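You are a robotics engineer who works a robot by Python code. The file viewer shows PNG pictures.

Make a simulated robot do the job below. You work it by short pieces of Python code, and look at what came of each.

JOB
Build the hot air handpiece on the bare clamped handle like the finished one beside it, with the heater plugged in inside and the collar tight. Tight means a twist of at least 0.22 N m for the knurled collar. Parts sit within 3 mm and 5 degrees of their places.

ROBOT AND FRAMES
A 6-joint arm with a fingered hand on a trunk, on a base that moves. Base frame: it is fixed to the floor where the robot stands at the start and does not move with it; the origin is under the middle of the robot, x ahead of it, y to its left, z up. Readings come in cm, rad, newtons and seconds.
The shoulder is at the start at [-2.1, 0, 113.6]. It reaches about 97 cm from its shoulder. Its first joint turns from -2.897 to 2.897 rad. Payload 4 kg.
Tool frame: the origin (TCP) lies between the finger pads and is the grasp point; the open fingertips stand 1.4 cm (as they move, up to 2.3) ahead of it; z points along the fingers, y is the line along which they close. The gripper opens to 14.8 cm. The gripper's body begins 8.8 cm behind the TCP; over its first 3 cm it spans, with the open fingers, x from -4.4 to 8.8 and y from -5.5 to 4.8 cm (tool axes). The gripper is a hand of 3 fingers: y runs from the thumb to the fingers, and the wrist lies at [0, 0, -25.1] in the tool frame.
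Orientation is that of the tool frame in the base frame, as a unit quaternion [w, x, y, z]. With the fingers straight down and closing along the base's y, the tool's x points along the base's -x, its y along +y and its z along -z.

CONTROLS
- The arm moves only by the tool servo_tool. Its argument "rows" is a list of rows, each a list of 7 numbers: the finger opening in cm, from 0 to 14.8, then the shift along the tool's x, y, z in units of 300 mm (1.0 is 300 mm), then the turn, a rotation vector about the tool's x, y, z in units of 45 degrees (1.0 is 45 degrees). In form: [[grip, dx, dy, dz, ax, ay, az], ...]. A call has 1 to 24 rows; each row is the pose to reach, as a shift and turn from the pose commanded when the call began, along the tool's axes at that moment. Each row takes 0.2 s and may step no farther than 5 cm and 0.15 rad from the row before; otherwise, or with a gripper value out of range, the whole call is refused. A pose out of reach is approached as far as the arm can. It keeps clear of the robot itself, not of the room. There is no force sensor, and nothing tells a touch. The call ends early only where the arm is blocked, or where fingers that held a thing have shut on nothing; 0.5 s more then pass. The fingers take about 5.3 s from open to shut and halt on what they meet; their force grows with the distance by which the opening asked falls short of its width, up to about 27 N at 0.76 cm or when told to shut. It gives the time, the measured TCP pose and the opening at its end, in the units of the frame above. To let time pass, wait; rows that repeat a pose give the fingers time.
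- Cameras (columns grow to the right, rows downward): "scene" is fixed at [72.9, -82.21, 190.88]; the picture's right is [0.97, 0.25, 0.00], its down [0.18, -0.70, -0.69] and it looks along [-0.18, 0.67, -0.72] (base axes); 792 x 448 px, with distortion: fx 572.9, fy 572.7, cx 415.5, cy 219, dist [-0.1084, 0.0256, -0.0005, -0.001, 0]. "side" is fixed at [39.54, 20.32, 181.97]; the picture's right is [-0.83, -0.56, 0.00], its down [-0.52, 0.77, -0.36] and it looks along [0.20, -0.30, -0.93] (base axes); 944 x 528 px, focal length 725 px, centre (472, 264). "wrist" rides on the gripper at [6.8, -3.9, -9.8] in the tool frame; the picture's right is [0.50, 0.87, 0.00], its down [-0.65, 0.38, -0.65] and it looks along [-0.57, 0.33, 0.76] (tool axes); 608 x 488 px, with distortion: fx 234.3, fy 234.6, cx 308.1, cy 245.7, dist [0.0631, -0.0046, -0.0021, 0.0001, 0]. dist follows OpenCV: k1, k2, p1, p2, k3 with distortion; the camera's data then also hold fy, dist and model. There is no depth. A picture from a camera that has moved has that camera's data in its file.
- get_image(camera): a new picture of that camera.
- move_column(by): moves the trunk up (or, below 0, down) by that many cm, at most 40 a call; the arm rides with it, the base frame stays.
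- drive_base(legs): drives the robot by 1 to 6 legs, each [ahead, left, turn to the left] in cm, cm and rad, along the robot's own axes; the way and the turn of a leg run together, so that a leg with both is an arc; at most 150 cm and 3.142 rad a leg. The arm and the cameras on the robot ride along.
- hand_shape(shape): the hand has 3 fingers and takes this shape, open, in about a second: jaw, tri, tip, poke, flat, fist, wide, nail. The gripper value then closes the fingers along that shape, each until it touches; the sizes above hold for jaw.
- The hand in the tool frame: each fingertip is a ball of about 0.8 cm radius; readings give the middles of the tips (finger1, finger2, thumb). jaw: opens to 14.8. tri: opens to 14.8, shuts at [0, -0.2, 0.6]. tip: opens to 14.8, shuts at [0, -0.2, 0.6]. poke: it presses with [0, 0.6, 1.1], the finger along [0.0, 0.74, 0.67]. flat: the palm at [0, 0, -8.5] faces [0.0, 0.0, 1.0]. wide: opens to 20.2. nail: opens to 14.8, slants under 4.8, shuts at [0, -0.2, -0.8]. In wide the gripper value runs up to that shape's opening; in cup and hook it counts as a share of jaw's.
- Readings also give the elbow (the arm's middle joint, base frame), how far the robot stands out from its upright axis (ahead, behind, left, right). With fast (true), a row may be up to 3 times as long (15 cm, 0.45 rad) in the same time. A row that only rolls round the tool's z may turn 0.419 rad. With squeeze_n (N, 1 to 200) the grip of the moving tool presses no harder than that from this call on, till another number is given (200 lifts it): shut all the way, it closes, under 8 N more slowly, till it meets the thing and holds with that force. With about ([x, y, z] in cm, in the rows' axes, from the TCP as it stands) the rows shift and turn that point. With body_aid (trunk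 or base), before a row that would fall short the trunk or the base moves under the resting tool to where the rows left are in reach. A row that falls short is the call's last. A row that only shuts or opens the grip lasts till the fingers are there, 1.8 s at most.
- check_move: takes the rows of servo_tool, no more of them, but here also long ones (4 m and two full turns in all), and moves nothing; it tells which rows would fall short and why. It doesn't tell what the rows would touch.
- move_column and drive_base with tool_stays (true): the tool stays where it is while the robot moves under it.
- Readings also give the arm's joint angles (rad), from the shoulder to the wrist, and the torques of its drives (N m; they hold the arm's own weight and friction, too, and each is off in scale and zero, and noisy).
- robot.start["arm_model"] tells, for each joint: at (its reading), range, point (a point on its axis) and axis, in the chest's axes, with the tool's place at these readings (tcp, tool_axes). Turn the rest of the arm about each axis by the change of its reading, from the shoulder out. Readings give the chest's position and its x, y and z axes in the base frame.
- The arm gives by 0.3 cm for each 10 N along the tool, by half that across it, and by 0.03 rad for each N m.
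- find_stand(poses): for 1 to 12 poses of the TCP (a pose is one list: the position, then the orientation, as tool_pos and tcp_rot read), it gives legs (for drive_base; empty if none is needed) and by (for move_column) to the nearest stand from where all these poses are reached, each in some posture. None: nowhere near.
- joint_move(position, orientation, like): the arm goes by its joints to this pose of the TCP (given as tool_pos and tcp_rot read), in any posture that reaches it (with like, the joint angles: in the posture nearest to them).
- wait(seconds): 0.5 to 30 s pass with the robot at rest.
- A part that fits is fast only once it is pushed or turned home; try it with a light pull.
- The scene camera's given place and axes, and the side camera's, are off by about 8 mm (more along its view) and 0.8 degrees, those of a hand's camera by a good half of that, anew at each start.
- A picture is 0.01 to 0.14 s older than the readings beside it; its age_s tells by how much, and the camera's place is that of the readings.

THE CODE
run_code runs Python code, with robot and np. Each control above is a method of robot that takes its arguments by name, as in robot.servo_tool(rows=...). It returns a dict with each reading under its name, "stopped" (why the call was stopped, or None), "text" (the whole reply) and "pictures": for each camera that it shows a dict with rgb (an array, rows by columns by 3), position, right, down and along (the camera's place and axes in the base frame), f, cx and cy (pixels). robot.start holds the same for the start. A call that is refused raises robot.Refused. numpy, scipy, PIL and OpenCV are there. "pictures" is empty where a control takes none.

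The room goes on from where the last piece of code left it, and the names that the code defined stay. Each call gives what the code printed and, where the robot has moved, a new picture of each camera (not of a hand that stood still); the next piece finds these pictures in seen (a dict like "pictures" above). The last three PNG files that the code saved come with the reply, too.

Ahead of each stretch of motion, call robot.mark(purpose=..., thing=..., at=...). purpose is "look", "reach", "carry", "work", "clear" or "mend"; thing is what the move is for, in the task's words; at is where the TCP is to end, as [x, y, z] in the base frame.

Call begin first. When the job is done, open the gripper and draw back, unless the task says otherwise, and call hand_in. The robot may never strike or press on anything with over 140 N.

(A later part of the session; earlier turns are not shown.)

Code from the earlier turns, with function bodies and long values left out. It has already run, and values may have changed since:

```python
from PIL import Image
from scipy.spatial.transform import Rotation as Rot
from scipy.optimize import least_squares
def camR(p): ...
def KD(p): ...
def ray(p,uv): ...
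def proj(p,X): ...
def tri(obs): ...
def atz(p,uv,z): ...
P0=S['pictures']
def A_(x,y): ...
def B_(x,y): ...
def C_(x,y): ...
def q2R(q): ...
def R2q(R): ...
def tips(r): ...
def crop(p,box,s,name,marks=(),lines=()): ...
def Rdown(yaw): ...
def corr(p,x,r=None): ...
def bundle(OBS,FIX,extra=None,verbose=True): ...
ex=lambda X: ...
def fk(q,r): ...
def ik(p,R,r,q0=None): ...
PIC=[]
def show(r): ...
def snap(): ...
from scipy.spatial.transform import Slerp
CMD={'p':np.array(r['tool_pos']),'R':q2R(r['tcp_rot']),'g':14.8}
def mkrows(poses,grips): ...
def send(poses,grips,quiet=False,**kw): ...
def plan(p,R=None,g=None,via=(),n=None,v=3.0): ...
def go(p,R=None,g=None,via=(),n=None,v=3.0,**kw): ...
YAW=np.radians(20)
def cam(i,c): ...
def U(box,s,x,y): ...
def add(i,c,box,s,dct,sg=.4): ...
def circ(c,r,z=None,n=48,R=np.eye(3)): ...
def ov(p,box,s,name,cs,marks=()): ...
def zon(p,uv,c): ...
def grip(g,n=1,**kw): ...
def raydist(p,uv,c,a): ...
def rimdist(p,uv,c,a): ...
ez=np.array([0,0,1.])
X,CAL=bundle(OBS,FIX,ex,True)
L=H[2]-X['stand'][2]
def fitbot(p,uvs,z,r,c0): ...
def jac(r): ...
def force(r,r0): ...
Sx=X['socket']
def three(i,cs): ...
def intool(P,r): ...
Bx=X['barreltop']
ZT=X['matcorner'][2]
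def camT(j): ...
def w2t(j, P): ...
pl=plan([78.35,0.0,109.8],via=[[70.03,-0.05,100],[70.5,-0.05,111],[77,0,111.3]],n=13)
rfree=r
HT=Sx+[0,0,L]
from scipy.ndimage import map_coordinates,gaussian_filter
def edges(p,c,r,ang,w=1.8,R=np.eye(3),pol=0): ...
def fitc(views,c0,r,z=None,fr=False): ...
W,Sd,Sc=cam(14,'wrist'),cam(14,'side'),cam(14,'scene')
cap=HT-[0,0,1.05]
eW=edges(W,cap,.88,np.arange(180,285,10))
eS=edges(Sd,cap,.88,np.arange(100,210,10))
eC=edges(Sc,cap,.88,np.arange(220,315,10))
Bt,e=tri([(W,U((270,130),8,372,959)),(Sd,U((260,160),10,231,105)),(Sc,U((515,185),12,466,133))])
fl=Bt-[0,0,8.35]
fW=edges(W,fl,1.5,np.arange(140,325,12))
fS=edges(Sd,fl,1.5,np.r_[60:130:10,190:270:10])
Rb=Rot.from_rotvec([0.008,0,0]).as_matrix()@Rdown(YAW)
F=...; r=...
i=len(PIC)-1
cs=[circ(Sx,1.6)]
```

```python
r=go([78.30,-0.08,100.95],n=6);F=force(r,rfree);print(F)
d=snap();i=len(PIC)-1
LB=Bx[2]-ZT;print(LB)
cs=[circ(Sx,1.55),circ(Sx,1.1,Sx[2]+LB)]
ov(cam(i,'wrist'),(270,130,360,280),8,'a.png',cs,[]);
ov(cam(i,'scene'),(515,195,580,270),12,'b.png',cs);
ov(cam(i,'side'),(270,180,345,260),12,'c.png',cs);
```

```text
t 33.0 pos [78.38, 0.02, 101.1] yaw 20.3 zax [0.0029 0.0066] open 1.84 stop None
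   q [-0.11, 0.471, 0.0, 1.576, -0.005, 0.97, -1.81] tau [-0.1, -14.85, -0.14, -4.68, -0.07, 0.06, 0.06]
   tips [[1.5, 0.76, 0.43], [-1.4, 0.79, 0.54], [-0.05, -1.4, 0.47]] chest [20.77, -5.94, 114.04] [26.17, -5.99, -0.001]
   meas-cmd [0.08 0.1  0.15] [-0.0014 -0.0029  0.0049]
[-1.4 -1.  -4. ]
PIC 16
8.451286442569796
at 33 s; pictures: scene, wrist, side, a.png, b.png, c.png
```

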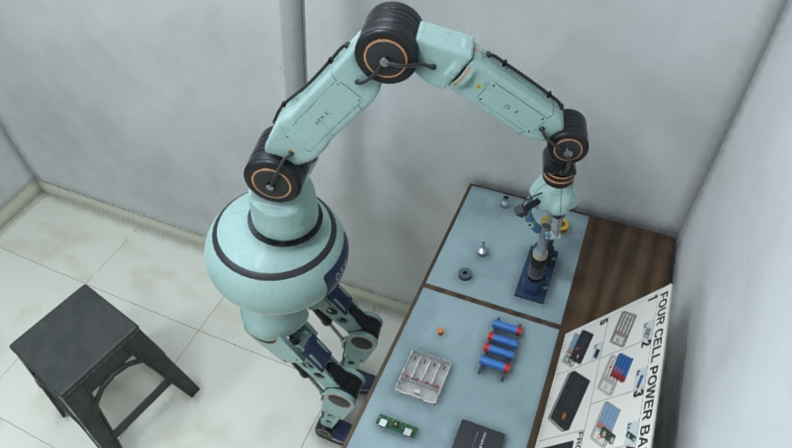

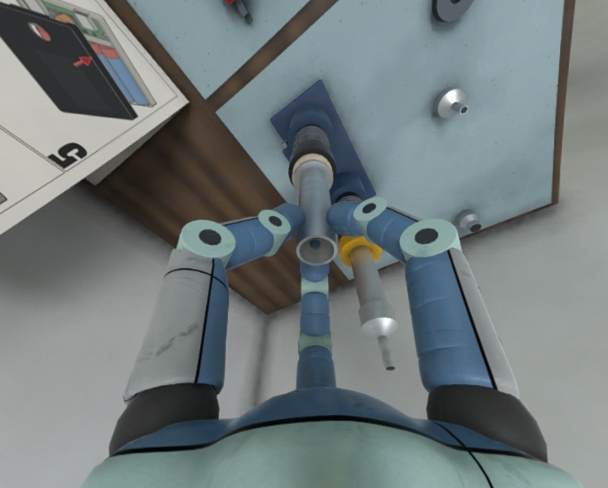

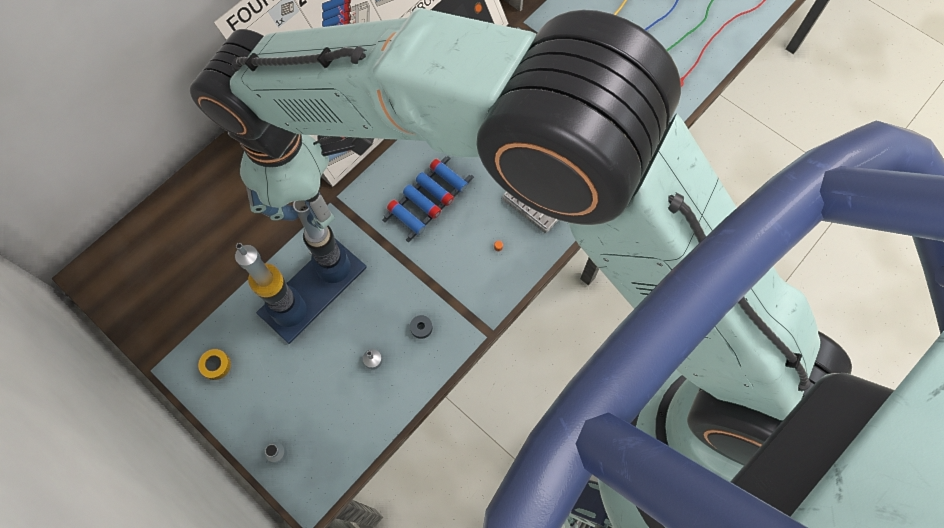

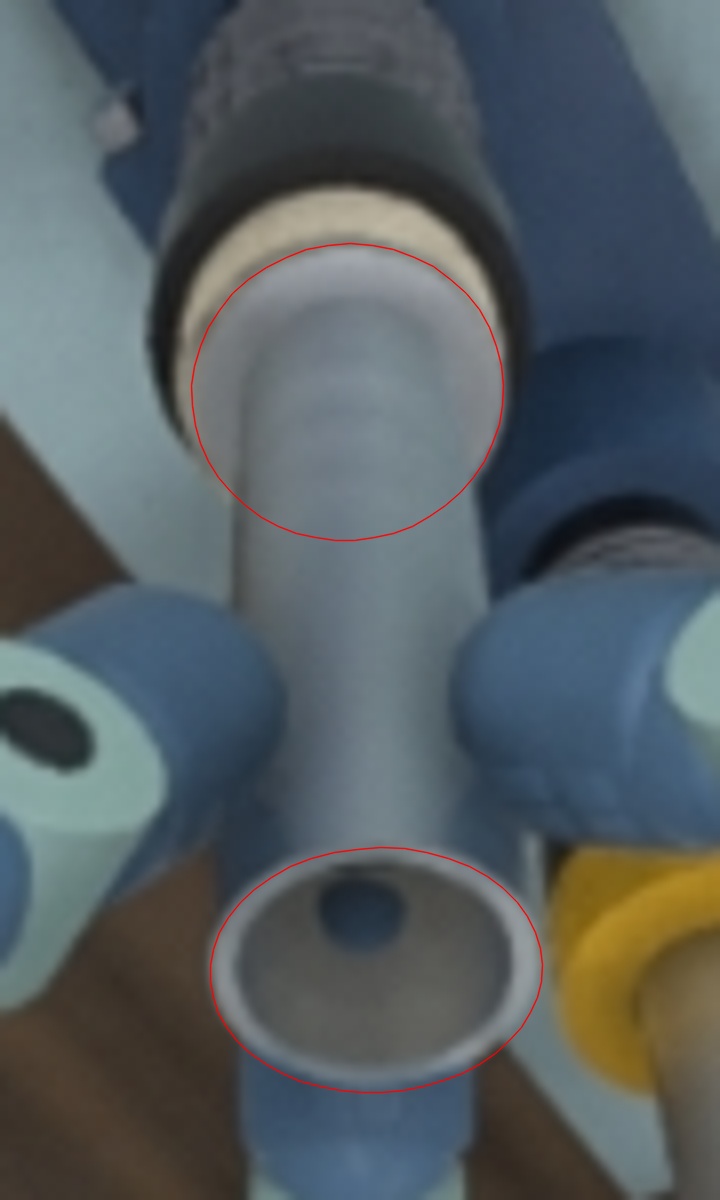

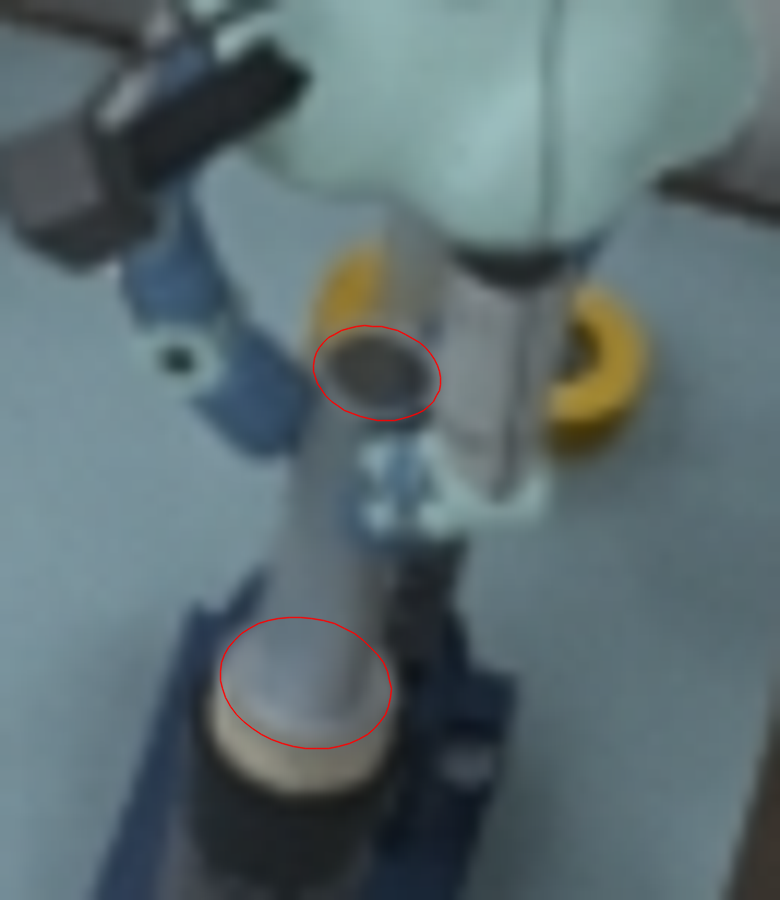

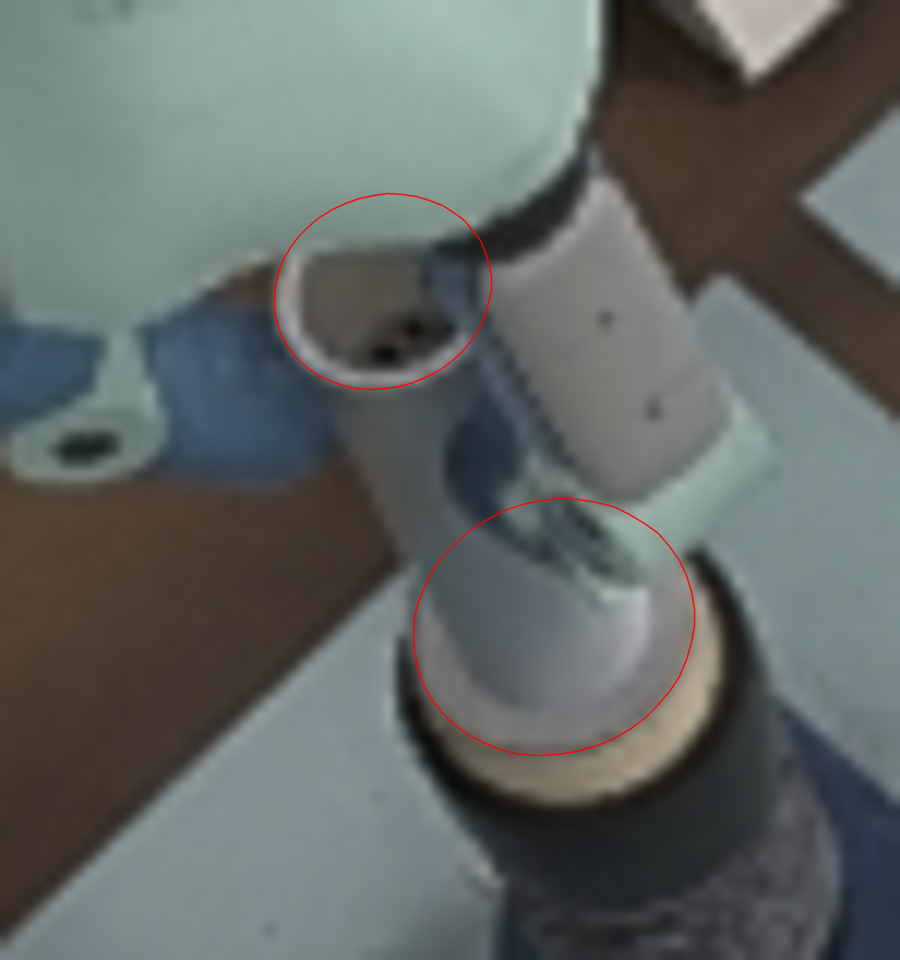

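```python
def onplane(p,uv,n,dd):
    o,d=ray(p,uv);n=np.array(n,float);return o+d*(dd-o@n)/(d@n)
# finger1 knuckle disc, triangulated (PIC5): wrist + scene
K5,e=tri([(cam(5,'wrist'),np.array([419.5,237.5])),(cam(5,'scene'),U((500,190),10,317,315))]);print(intool(K5,PIC[5]['r']),e)
n1=np.array([.5,-.866,0]);u1=np.array([.866,.5,0]);w=intool(K5,PIC[5]['r'])@n1;print('side offset',w)
for j,op,a,b,edge in [(5,1.5,(419.5,237.5),(364,210),(447,235)),(11,3.6,(445,232),(388,201),(474,230)),(1,4.4,(454,230),(394,197),(484,228)),(0,14.8,(507,226),(489,163),(546,223))]:
    t=camT(j);o=[onplane(t,np.array(q,float),n1,w) for q in (a,b,edge)]
    print(op,[(round(P@u1,2),round(P[2],2)) for P in o])
# camera cube corners
print([ (np.round(intool(atz(cam(4,'side'),np.array(uv,float),94.03+11.5),PIC[4]['r']),1)) for uv in [(495,243),(484,234),(481,260),(493,252),(472,250)]])
crop(PIC[4]['side'],(420,210,520,290),10,'a.png',[proj(cam(4,'side'),cam(4,'wrist')['position'])]);
print(np.linalg.norm((X['modeltip']-Sx)[:2]),np.degrees(np.arctan2(*(X['modeltip']-Sx)[1::-1])))
Cx=X['collartop'];print(Cx)
for p,y in [(Cx+[0,0,.2],20),(Cx+[0,0,.2],80),([83,21,108],80),([78.4,.2,105],80),([78.4,.2,94.3],83),([78.4,.2,94.3],-100)]:
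    q,e=ik(np.array(p),Rdown(np.radians(y)),r);print(p,y,np.round(q,2),round(e,3))
```

```text
[ 10.78359144 -15.87072562 -21.50658096] [array([24. ,  1.2]), array([-5.9, -5.5])]
side offset 19.135844108087824
1.5 [(np.float64(2.29), np.float64(-22.25)), (np.float64(5.0), np.float64(-27.75)), (np.float64(0.92), np.float64(-21.63))]
3.6 [(np.float64(0.91), np.float64(-21.92)), (np.float64(2.98), np.float64(-27.48)), (np.float64(-0.33), np.float64(-21.27))]
4.4 [(np.float64(0.46), np.float64(-21.81)), (np.float64(2.44), np.float64(-27.64)), (np.float64(-0.76), np.float64(-21.16))]
14.8 [(np.float64(-1.6), np.float64(-20.76)), (np.float64(-3.68), np.float64(-26.56)), (np.float64(-2.82), np.float64(-20.13))]
[array([  9.1,  -5. , -11.5]), array([  7.6,  -5.8, -11.5]), array([  8. ,  -2.6, -11.5]), array([  9.1,  -3.8, -11.5]), array([  6.8,  -3.5, -11.5])]
8.972048202745201 82.40836674967488
[83.34624522 21.39186564 81.3794737 ]
[83.34624522 21.39186564 81.5794737 ] 20 [-0.43  1.06  0.    1.06 -0.06  0.91 -1.46] 0.0
[83.34624522 21.39186564 81.5794737 ] 80 [-0.43  1.06  0.    1.06 -0.06  0.91 -2.5 ] 0.0
[83, 21, 108] 80 [-0.44  0.73  0.    0.92 -0.05  1.38 -2.52] 0.0
[78.4, 0.2, 105] 80 [-0.12  0.43  0.    1.52 -0.02  1.06 -2.84] 0.0
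[78.4, 0.2, 94.3] 83 [-0.11  0.58  0.    1.62 -0.02  0.83 -2.89] 0.0
[78.4, 0.2, 94.3] -100 [-0.11  0.58  0.    1.62 -0.02  0.83  0.3 ] 0.0
at 33 s; pictures: a.png
```

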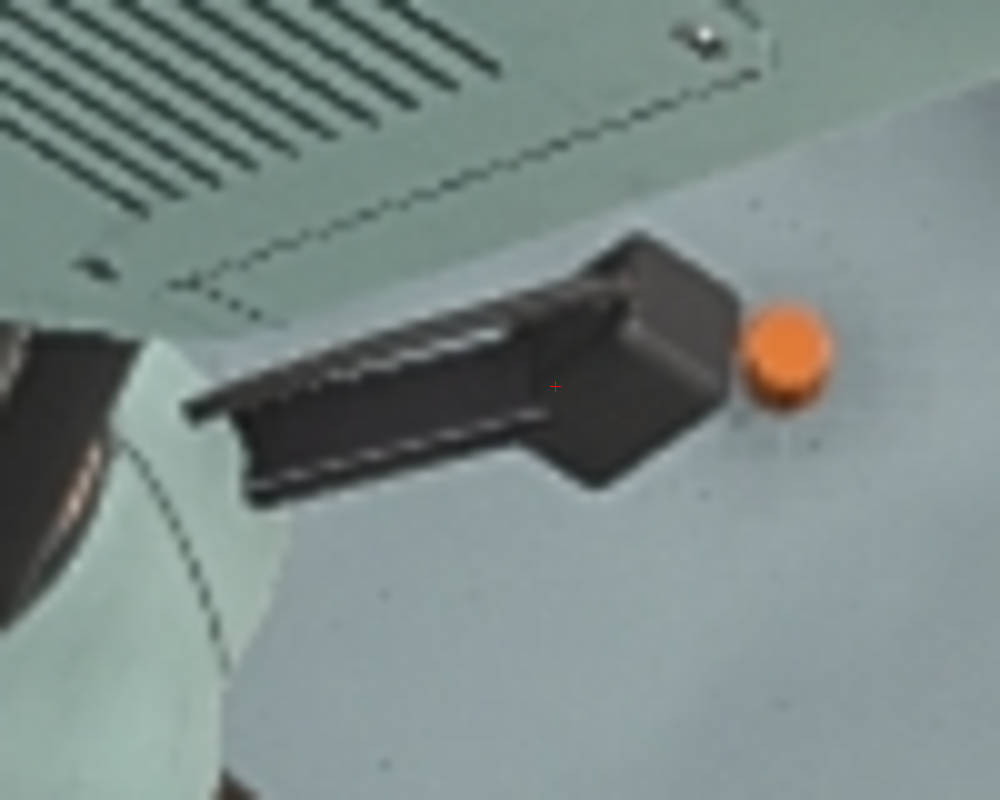

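```python
for j,op,a,b,edge in [(5,1.5,(419.5,237.5),(364,210),(447,235)),(11,3.6,(445,232),(388,201),(474,230)),(1,4.4,(454,230),(394,197),(484,228)),(0,14.8,(507,226),(489,163),(546,223))]:
    t=camT(j);o=[onplane(t,np.array(q,float),n1,.9) for q in (a,b,edge)]
    print(op,[(round(float(P@u1),2),round(float(P[2]),2)) for P in o])
# wall beside the bench, palm depth
print([np.round(atz(cam(0,'scene'),np.array(u,float),0),1) for u in [(395,336),(60,197)]])
print([np.round(atz(corr(P0['wrist'],CAL['wrist']),np.array(u,float),0),1) for u in [(430,129),(340,228)]])
t=camT(5)
print(zon(t,np.array([316,388.]),np.zeros(3)),[np.round(atz(t,np.array([316,388.]),z),2) for z in(-8.5,-8.8)])
# loose collar size
Sd=cam(14,'side')
e1=edges(Sd,Cx,1.15,np.arange(0,360,15));e2=edges(Sd,Cx,2.1,np.r_[-80:90:12]);print(fitc([(Sd,e1)],Cx,1.15,Cx[2],True),fitc([(Sd,e2)],Cx,2.1,Cx[2],True))
Mx=X['modeltip']
cs=[circ(Cx,2.1),circ(Cx,1.15),circ(Cx,2.1,ZT),circ(Mx,2.1,94.3),circ(Mx,1.15,94.3),circ(Mx,2.1,92.95),circ(Mx,1.3,101.05),circ(Mx,1.3,102.4)]
ov(cam(11,'wrist'),(255,290,365,400),8,'a.png',cs);ov(cam(8,'wrist'),(320,225,430,415),6,'b.png',cs);
```

```text
1.5 [(4.42, -4.06), (2.99, -1.18), (5.13, -4.38)]
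3.6 [(5.13, -4.23), (4.06, -1.32), (5.78, -4.57)]
4.4 [(5.37, -4.29), (4.34, -1.24), (6.01, -4.63)]
14.8 [(6.45, -4.84), (7.54, -1.8), (7.09, -5.17)]
[array([34.4, 25.5,  0. ]), array([-147.5,   59.2,    0. ])]
[array([23.2, 36.6,  0. ]), array([94.3, 33. ,  0. ])]
(np.float64(-7.63199574325241), np.float64(0.16713160691014228)) [array([ 2.14, -1.51, -8.5 ]), array([ 2.91, -1.99, -8.8 ])]
(array([83.36500348, 21.40854107, 81.3794737 ]), np.float64(1.122), 0.013) (array([83.35638793, 21.40949249, 81.3794737 ]), np.float64(2.083), 0.01)
at 33 s; pictures: a.png, b.png
```

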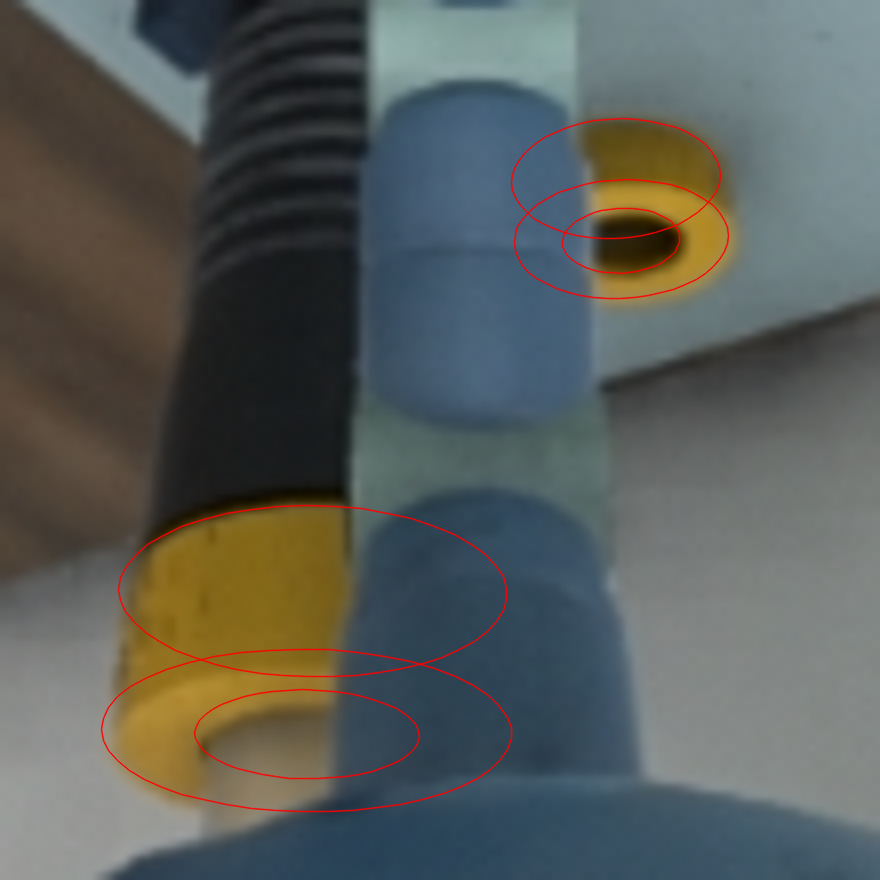

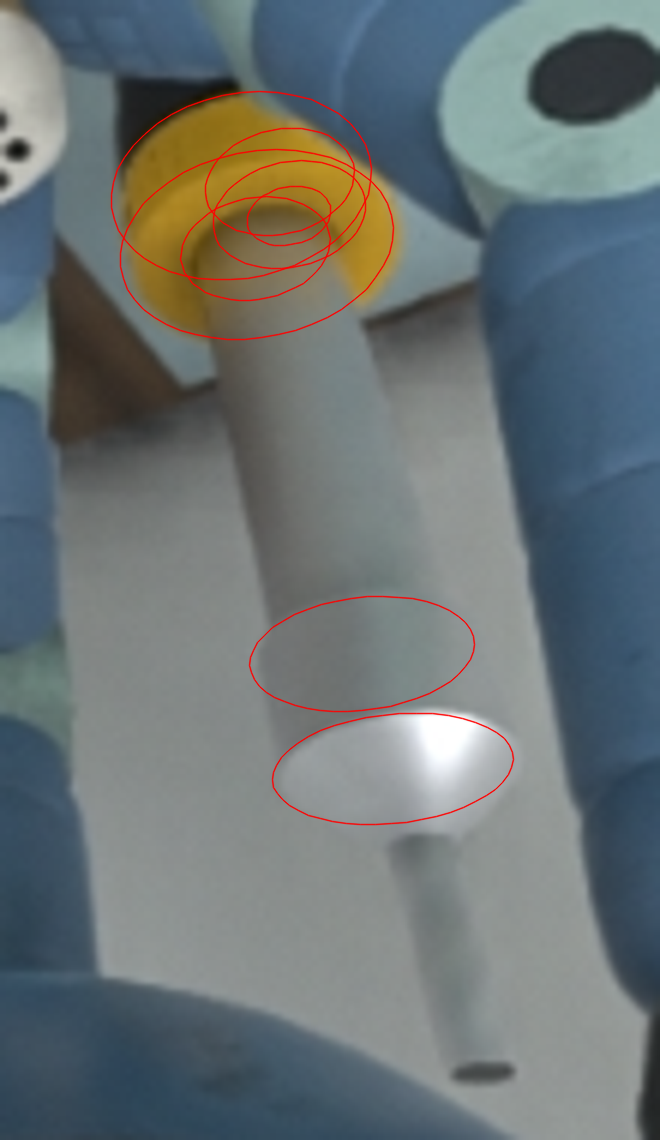

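```python
def handpts(g):
    P=[]
    for a in np.radians([30,150,270]):
        u=np.array([np.cos(a),np.sin(a),0])
        for rr,z,s in [(g/2+.8,.6,.9),(2.3+.47*g,-1.3,1.1),(3.95+.33*g,-4.3,1.3),(4.2,-8.8,1.5)]: P.append((u*rr+[0,0,z],s))
    u=np.array([.866,-.5,0]);P+=[(u*8.7+[0,0,-11],2.),(u*6+[0,0,-12],1.3),(np.array([0,0,-25.]),6.)]
    return P
OBST={'model':[(np.r_[Mx[:2]-[.13,.19],z],rr) for z,rr in [(82,2.5),(85,2),(88,2),(91,2),(93.5,2.3),(96,1.2),(98,1.2),(100,1.2),(102,1.4),(103.5,.6),(105,.45)]],
      'work':[(np.r_[78.3,.03,z],rr) for z,rr in [(82,2.5),(85,2),(88,2),(91,2),(96,1.2),(98,1.2),(100,1.2),(101.8,1.2)]]}
def clear(pl):
    out={}
    for k,ob in OBST.items():
        m=1e9;ps=[(CMD['p'],CMD['R'])]+list(pl[0])
        for (p0,R0),(p1,R1),g in zip(ps[:-1],ps[1:],pl[1]):
            sl=Slerp([0,1],Rot.from_matrix([R0,R1]))
            for t in (.25,.5,.75,1):
                p=p0+(p1-p0)*t;R=sl(t).as_matrix()
                m=min(m,min(np.linalg.norm(p+R@h-c)-s-rr for h,s in handpts(min(max(g,3),7)) for c,rr in ob))
        out[k]=round(m,2)
    return out
robot.mark(purpose='clear',thing='barrel',at=[78.3,0,105])
r=send([(np.array([78.30,-0.03,101.15]),CMD['R'])],[4.2])
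Y0=np.radians(80)
pl=plan([83.22,21.21,85],Rdown(Y0),5.6,via=[[78.3,0,106],[78.8,2,111],[83.2,21,110.5],[83.22,21.21,98]],n=17)
c=clear(pl);print(c,robot.check_move(rows=mkrows(*pl))['text'])
if c['model']>1.5:
    robot.mark(purpose='reach',thing='knurled collar',at=[83.22,21.21,81.55])
    r=send(*pl);d=snap();i=len(PIC)-1
    ov(cam(i,'wrist'),(240,140,390,290),7,'a.png',cs[:3]);
    cs2=[circ(Sx,1.55),circ(Sx,1.1,Sx[2]+LB)]
    ov(cam(i,'scene'),(515,195,580,270),12,'b.png',cs2);
    ov(cam(i,'side'),(270,180,345,260),12,'c.png',cs2);
```

```text
t 33.6 pos [78.38, 0.01, 101.12] yaw 20.3 zax [0.0009 0.0063] open 2.23 stop None
   q [-0.11, 0.471, 0.0, 1.574, -0.007, 0.974, -1.81] tau [-0.29, -16.75, -0.08, -5.94, 0.07, -0.08, 0.07]
   tips [[1.6, 1.01, 0.48], [-1.59, 0.95, 0.59], [0.04, -1.67, 0.62]] chest [20.79, -5.94, 114.03] [26.17, -5.99, -0.001]
   meas-cmd [ 0.08  0.04 -0.03] [-0.0017 -0.0009  0.0049]
{'model': np.float64(3.08), 'work': np.float64(1.48)} every row is in reach
fingertips at the last pose, as now bent (base frame): [[81.6, 19.3, 84.6], [82.3, 23.6, 84.6], [85.7, 20.8, 84.5]]
t 37.6 pos [83.13, 21.19, 85.08] yaw 79.8 zax [0. 0.] open 5.55 stop None
   q [-0.429, 0.99, 0.0, 1.093, -0.061, 0.949, -2.501] tau [-1.26, -22.33, -0.11, -5.87, 0.03, -0.06, 0.1]
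   tips [[3.06, 1.84, 0.58], [-3.1, 1.75, 0.6], [-0.05, -3.65, 0.6]] chest [20.8, -5.94, 114.04] [26.17, -5.99, -0.001]
   meas-cmd [-0.09 -0.02  0.08] [ 0.    -0.    -0.004]
PIC 17
at 38 s; pictures: scene, wrist, side, a.png, b.png, c.png
```

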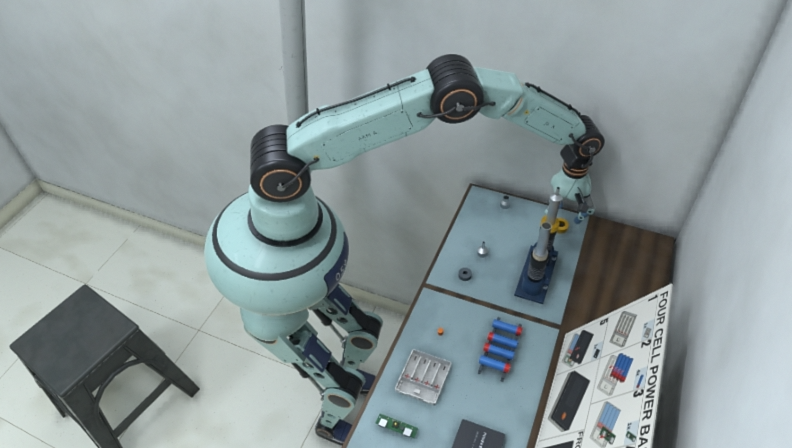

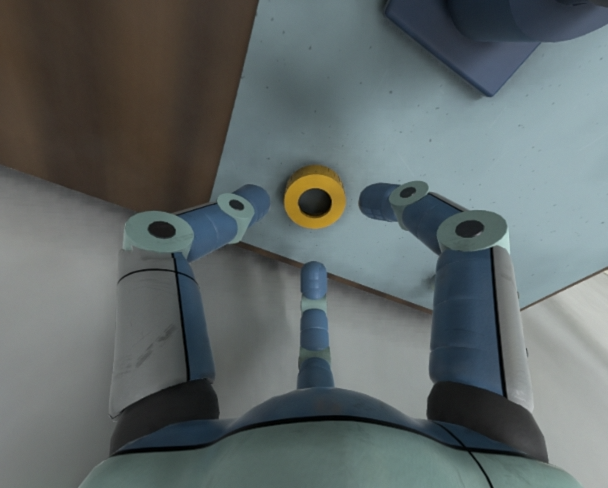

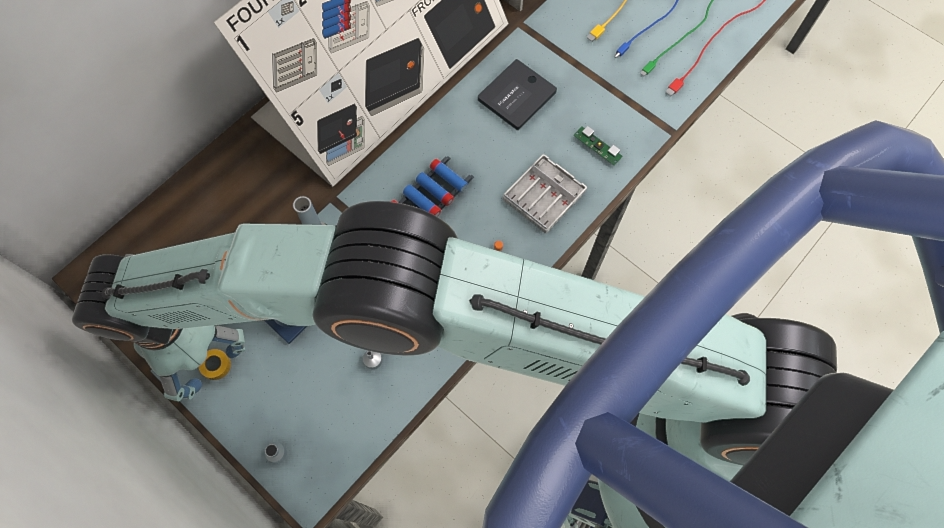

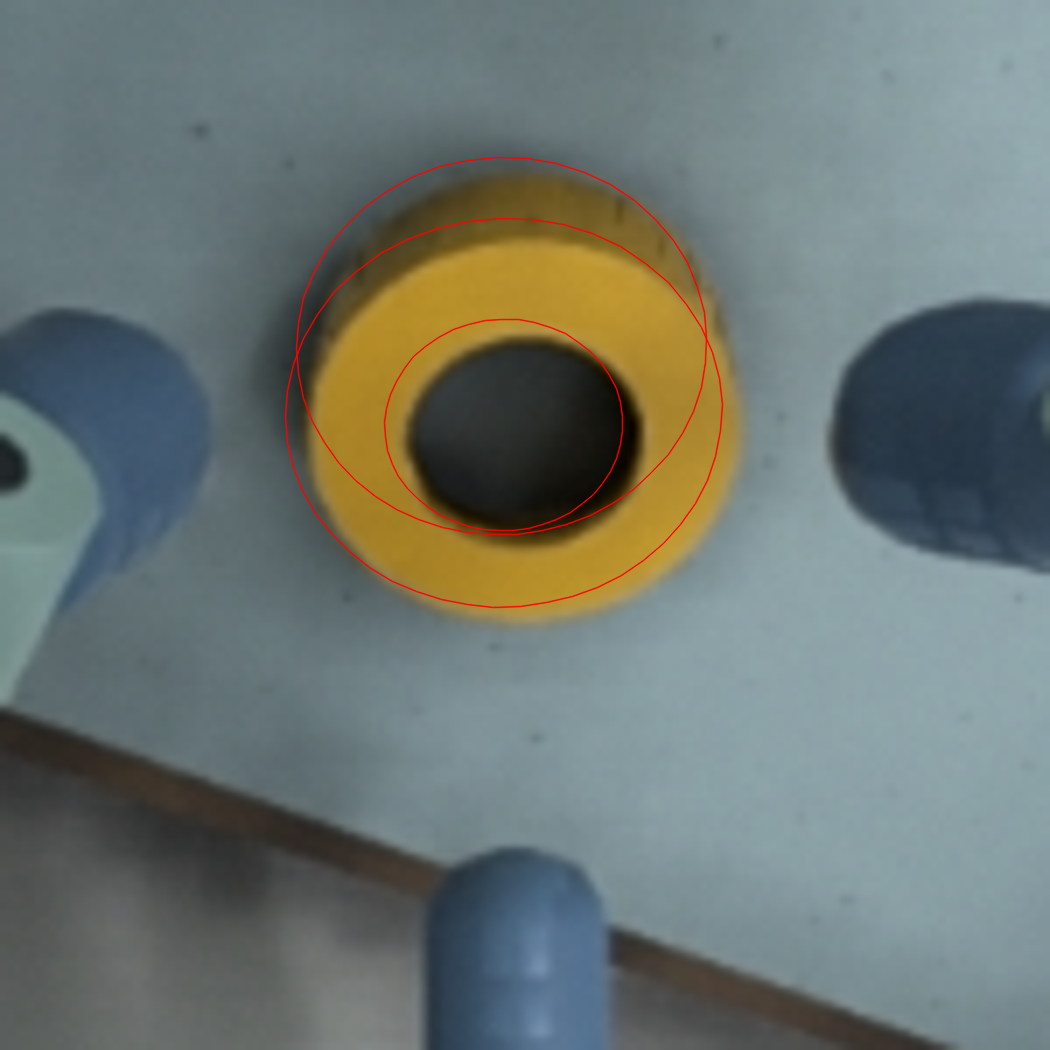

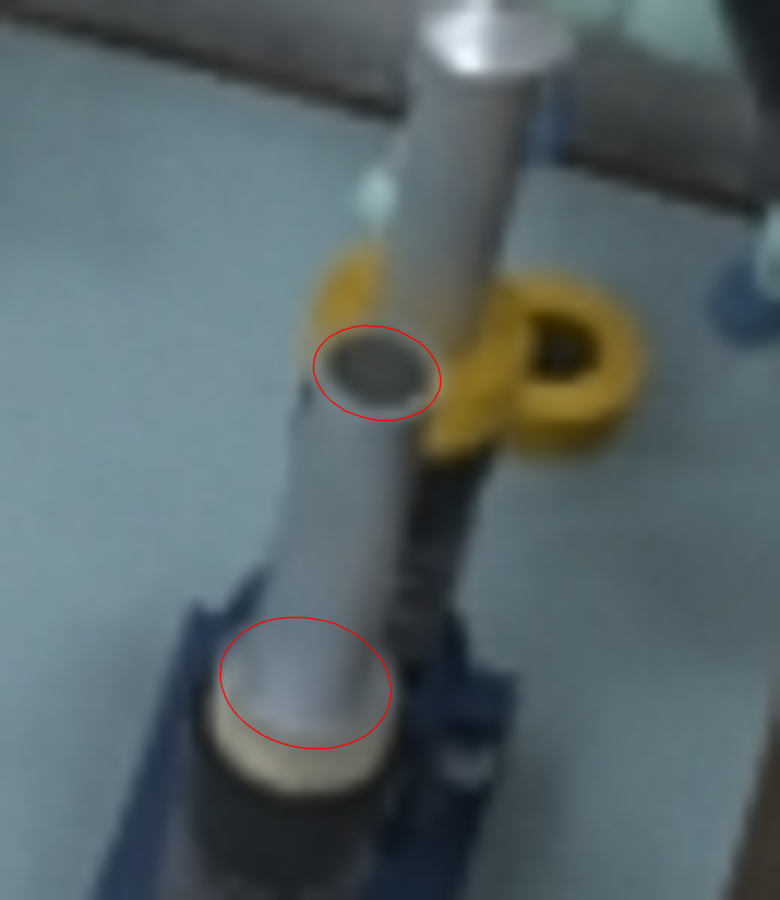

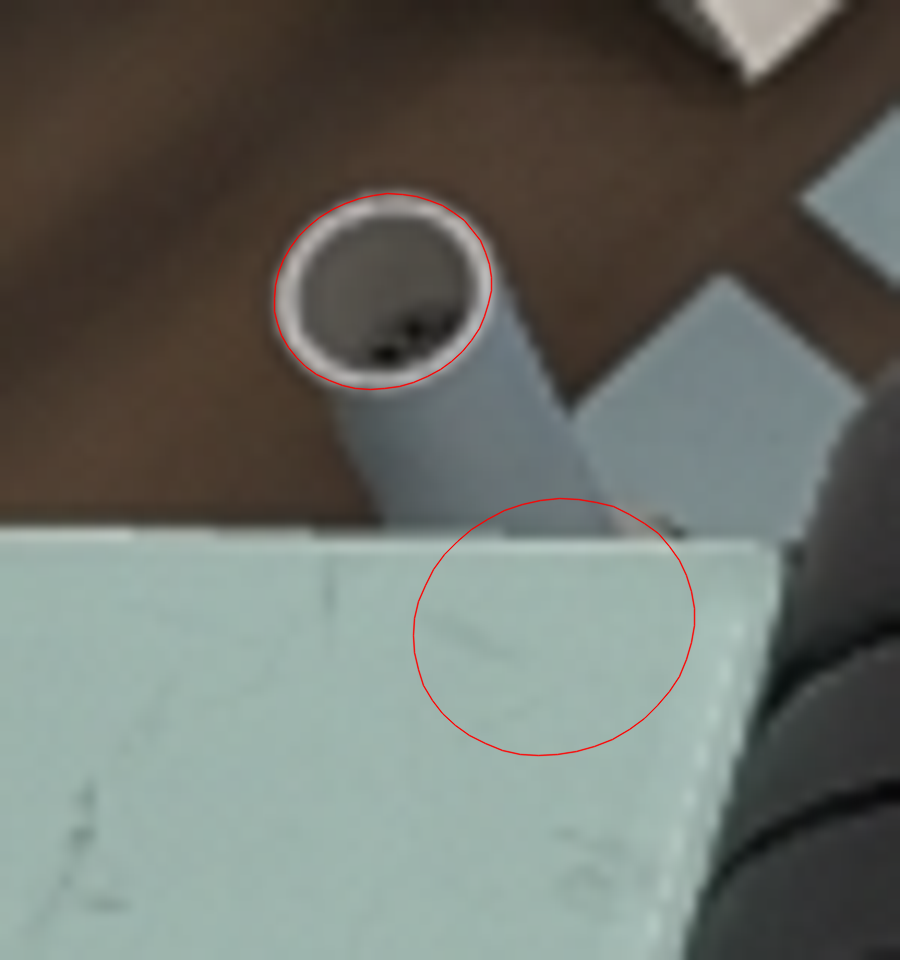

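```python
t=camT(17);zc=85.04-81.42
c0=atz(t,U((240,140),7,526,443),zc)
e1=edges(t,c0,1.13,np.arange(0,360,12));e2=edges(t,c0,2.09,np.arange(0,360,12))
print(c0,fitc([(t,e1)],c0,1.13,zc,True),fitc([(t,e2)],c0,2.09,zc,True))
print('barrel grip centre',w2t(14,Bt))
GC=np.array([-.26,.07,0])
print(CMD['R']@(np.r_[c0[:2],0]-GC))
```

```text
[-0.11377735  0.13156184  3.62      ] (array([-0.15513936,  0.14716217,  3.62      ]), np.float64(1.144), 0.031) (array([-0.1650506 ,  0.14305678,  3.62      ]), np.float64(2.075), 0.012)
barrel grip centre [-0.33637522  0.2007514  -0.98450192]
[-8.60178741e-02 -1.33311098e-01  1.31478367e-19]
at 38 s; pictures: none, as the robot has not moved
```

```python
r=go([83.16,21.12,81.55],g=5.1,n=4);d=snap();ia=len(PIC)-1
r=grip(0,squeeze_n=14);d=snap();i=len(PIC)-1
Image.fromarray(np.hstack([ov(cam(j,'wrist'),(245,160,385,300),5,None,[]) for j in (ia,i)])).save('a.png')
```

```text
t 38.7 pos [83.31, 21.14, 81.84] yaw 79.7 zax [0. 0.] open 5.13 stop None
   q [-0.426, 1.049, 0.0, 1.079, -0.063, 0.906, -2.499] tau [-1.79, -23.12, -0.16, -5.66, -0.01, -0.1, 0.11]
   tips [[2.93, 1.67, 0.58], [-2.82, 1.58, 0.51], [0.07, -3.31, 0.55]] chest [20.81, -5.94, 114.04] [26.17, -5.99, -0.001]
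   meas-cmd [0.15 0.02 0.29] [ 0.     -0.     -0.0053]
PIC 18
t 39.9 pos [83.27, 21.14, 81.79] yaw 79.7 zax [0. 0.] open 3.68 stop None
   q [-0.426, 1.049, 0.0, 1.08, -0.063, 0.904, -2.499] tau [-1.27, -22.48, -0.12, -5.63, 0.03, -0.1, 0.05]
   tips [[2.12, 1.31, 0.54], [-2.2, 1.31, 0.53], [-0.01, -2.51, 0.51]] chest [20.8, -5.94, 114.04] [26.17, -5.99, -0.001]
   meas-cmd [0.11 0.02 0.24] [ 0.     -0.     -0.0053]
PIC 19
at 40 s; pictures: scene, wrist, side, a.png
```

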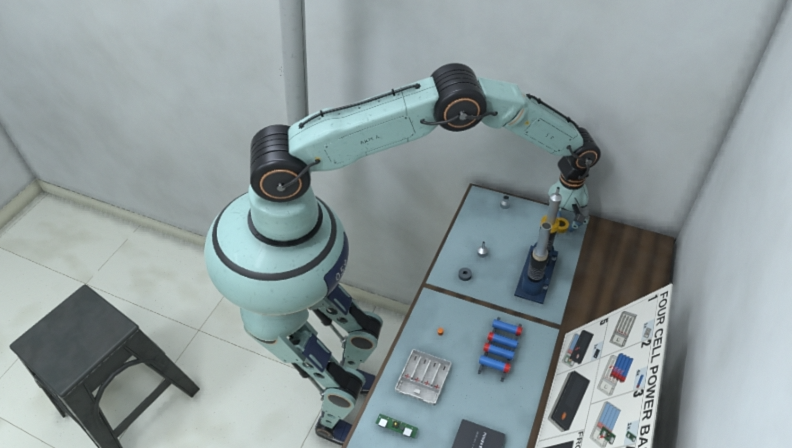

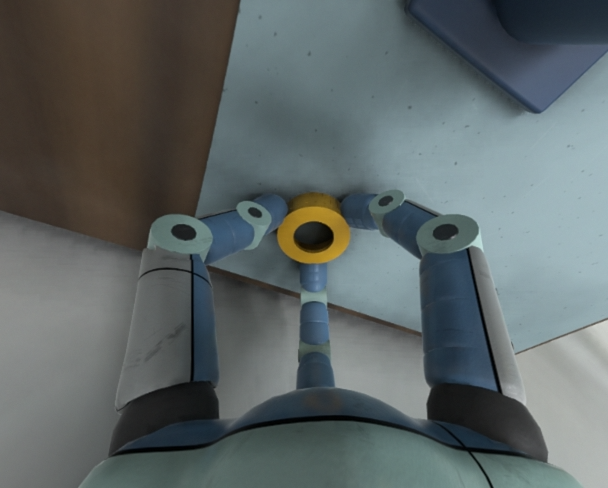

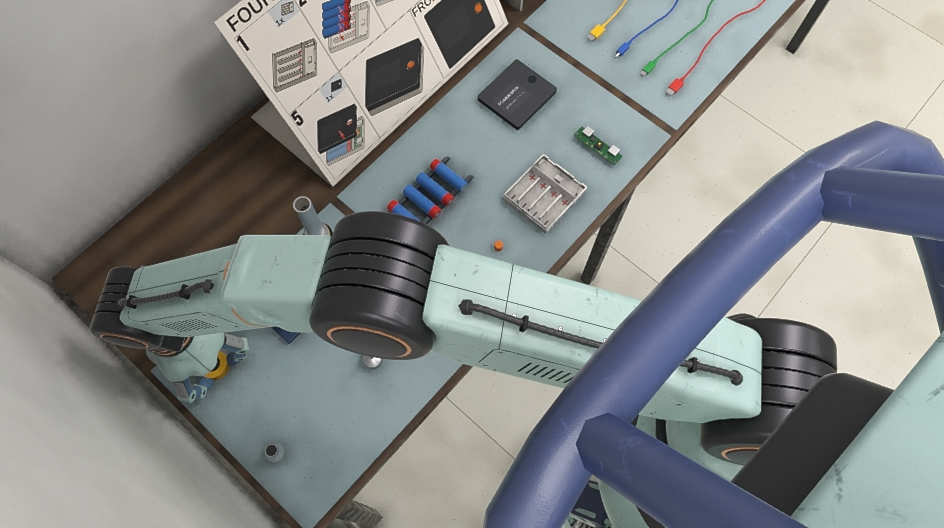

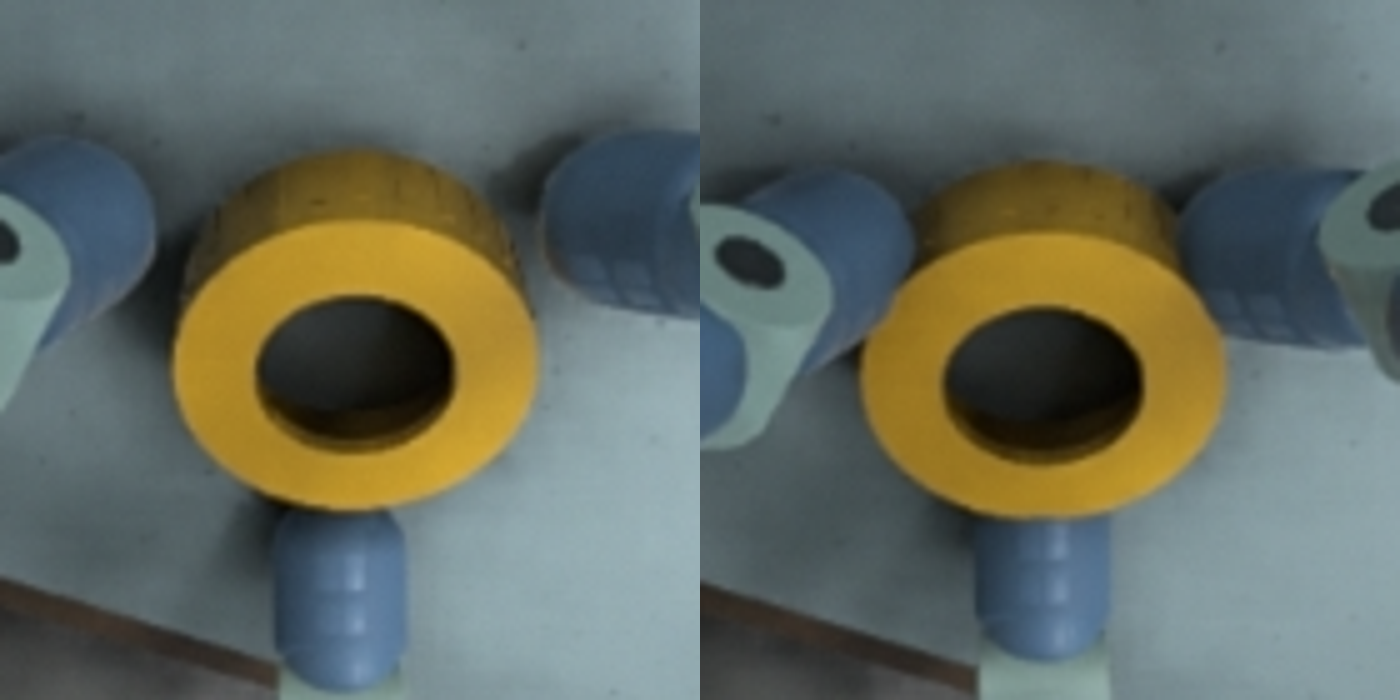

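```python
def ringfit(p,c0,rs,angs,z=None,tilt=False,w=2.,it=3):
    c=np.array(c0,float);v=np.r_[c,0,0]
    for k in range(it):
        R=Rot.from_rotvec([v[3],v[4],0]).as_matrix()
        E=[edges(p,v[:3],rr,a,w if k==0 else 1.5,R) for rr,a in zip(rs,angs)]
        def f(v):
            a=Rot.from_rotvec([v[3],v[4],0]).as_matrix()[:,2]
            return np.r_[[rimdist(p,u,v[:3],a)-rr for rr,us in zip(rs,E) for u in us],(0 if z is None else 100*(v[2]-z)),(1e-3 if tilt else 100)*v[3:]]
        o=least_squares(f,v,loss='soft_l1',f_scale=.02);v=o.x
    return np.round(v,3),round(float(np.std(o.fun)),3),E
full=np.arange(0,360,8)
for j,uv,z in [(17,U((240,140),7,526,443),3.6),(18,U((245,160),5,356,375),.3),(19,U((245,160),5,344,386),.3)]:
    t=camT(j);c0=atz(t,uv,z)
    print(j,ringfit(t,c0,[2.08,1.135],[full,full])[:2],ringfit(t,c0,[2.08,1.135],[full,full],tilt=True)[:2],PIC[j]['wrist']['position'],np.round(fk(PIC[j]['r']['joint angles'],PIC[j]['r'])[0],2))
```

```text
17 (array([-0.161,  0.145,  3.621,  0.   , -0.   ]), 0.017) (array([-1.670e-01,  1.500e-01,  3.637e+00,  1.000e-03, -6.000e-03]), 0.017) [85.92 13.9  94.93] [83.25 21.27 85.16]
18 (array([-0.214,  0.158,  0.199, -0.   , -0.   ]), 0.014) (array([-0.226,  0.168,  0.222, -0.001, -0.005]), 0.013) [85.71 13.73 91.55] [83.18 21.2  81.71]
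19 (array([-0.357,  0.086,  0.106, -0.   ,  0.   ]), 0.016) (array([-0.361,  0.087,  0.112, -0.006,  0.001]), 0.016) [85.67 13.73 91.5 ] [83.17 21.21 81.69]
at 40 s; pictures: none, as the robot has not moved
```

```python
robot.mark(purpose='carry',thing='knurled collar',at=[78.31,-0.05,95.2])
pl=plan([78.31,-0.05,103.4],via=[[83.16,21.12,97],[83.1,20.5,110.5],[78.6,1,111],[78.31,-0.05,107]],n=18)
c=clear(pl);print(c,np.round([p for p,R in pl[0]],1).tolist())
r=send(*pl);rfree=r;d=snap();i=len(PIC)-1
ov(cam(i,'wrist'),(265,175,365,285),10,'a.png',[]);
ov(cam(i,'scene'),(515,195,580,270),12,'b.png',cs2);
ov(cam(i,'side'),(270,175,345,260),12,'c.png',cs2);
```

```text
{'model': np.float64(3.48), 'work': np.float64(0.34)} [[83.2, 21.1, 82.5], [83.2, 21.1, 84.2], [83.2, 21.1, 86.4], [83.2, 21.1, 89.2], [83.2, 21.1, 92.5], [83.2, 21.0, 96.0], [83.1, 20.9, 99.9], [83.1, 20.8, 103.9], [82.8, 19.5, 107.7], [82.1, 16.2, 109.9], [81.2, 12.3, 110.7], [80.4, 8.6, 110.8], [79.5, 5.1, 110.7], [78.8, 2.0, 110.1], [78.4, 0.3, 108.3], [78.3, 0.0, 106.0], [78.3, -0.0, 104.4], [78.3, -0.0, 103.4]]
t 43.9 pos [78.2, -0.14, 103.54] yaw 79.8 zax [-0.0028  0.0003] open 3.72 stop None
   q [-0.113, 0.445, 0.0, 1.552, -0.016, 1.026, -2.843] tau [0.08, -17.15, -0.1, -6.22, 0.02, -0.07, 0.06]
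   tips [[2.12, 1.31, 0.54], [-2.34, 1.25, 0.44], [-0.01, -2.51, 0.51]] chest [20.81, -5.94, 114.04] [26.17, -5.99, -0.001]
   meas-cmd [-0.11 -0.09  0.14] [ 0.0002  0.0028 -0.004 ]
PIC 20
at 44 s; pictures: scene, wrist, side, a.png, b.png, c.png
```

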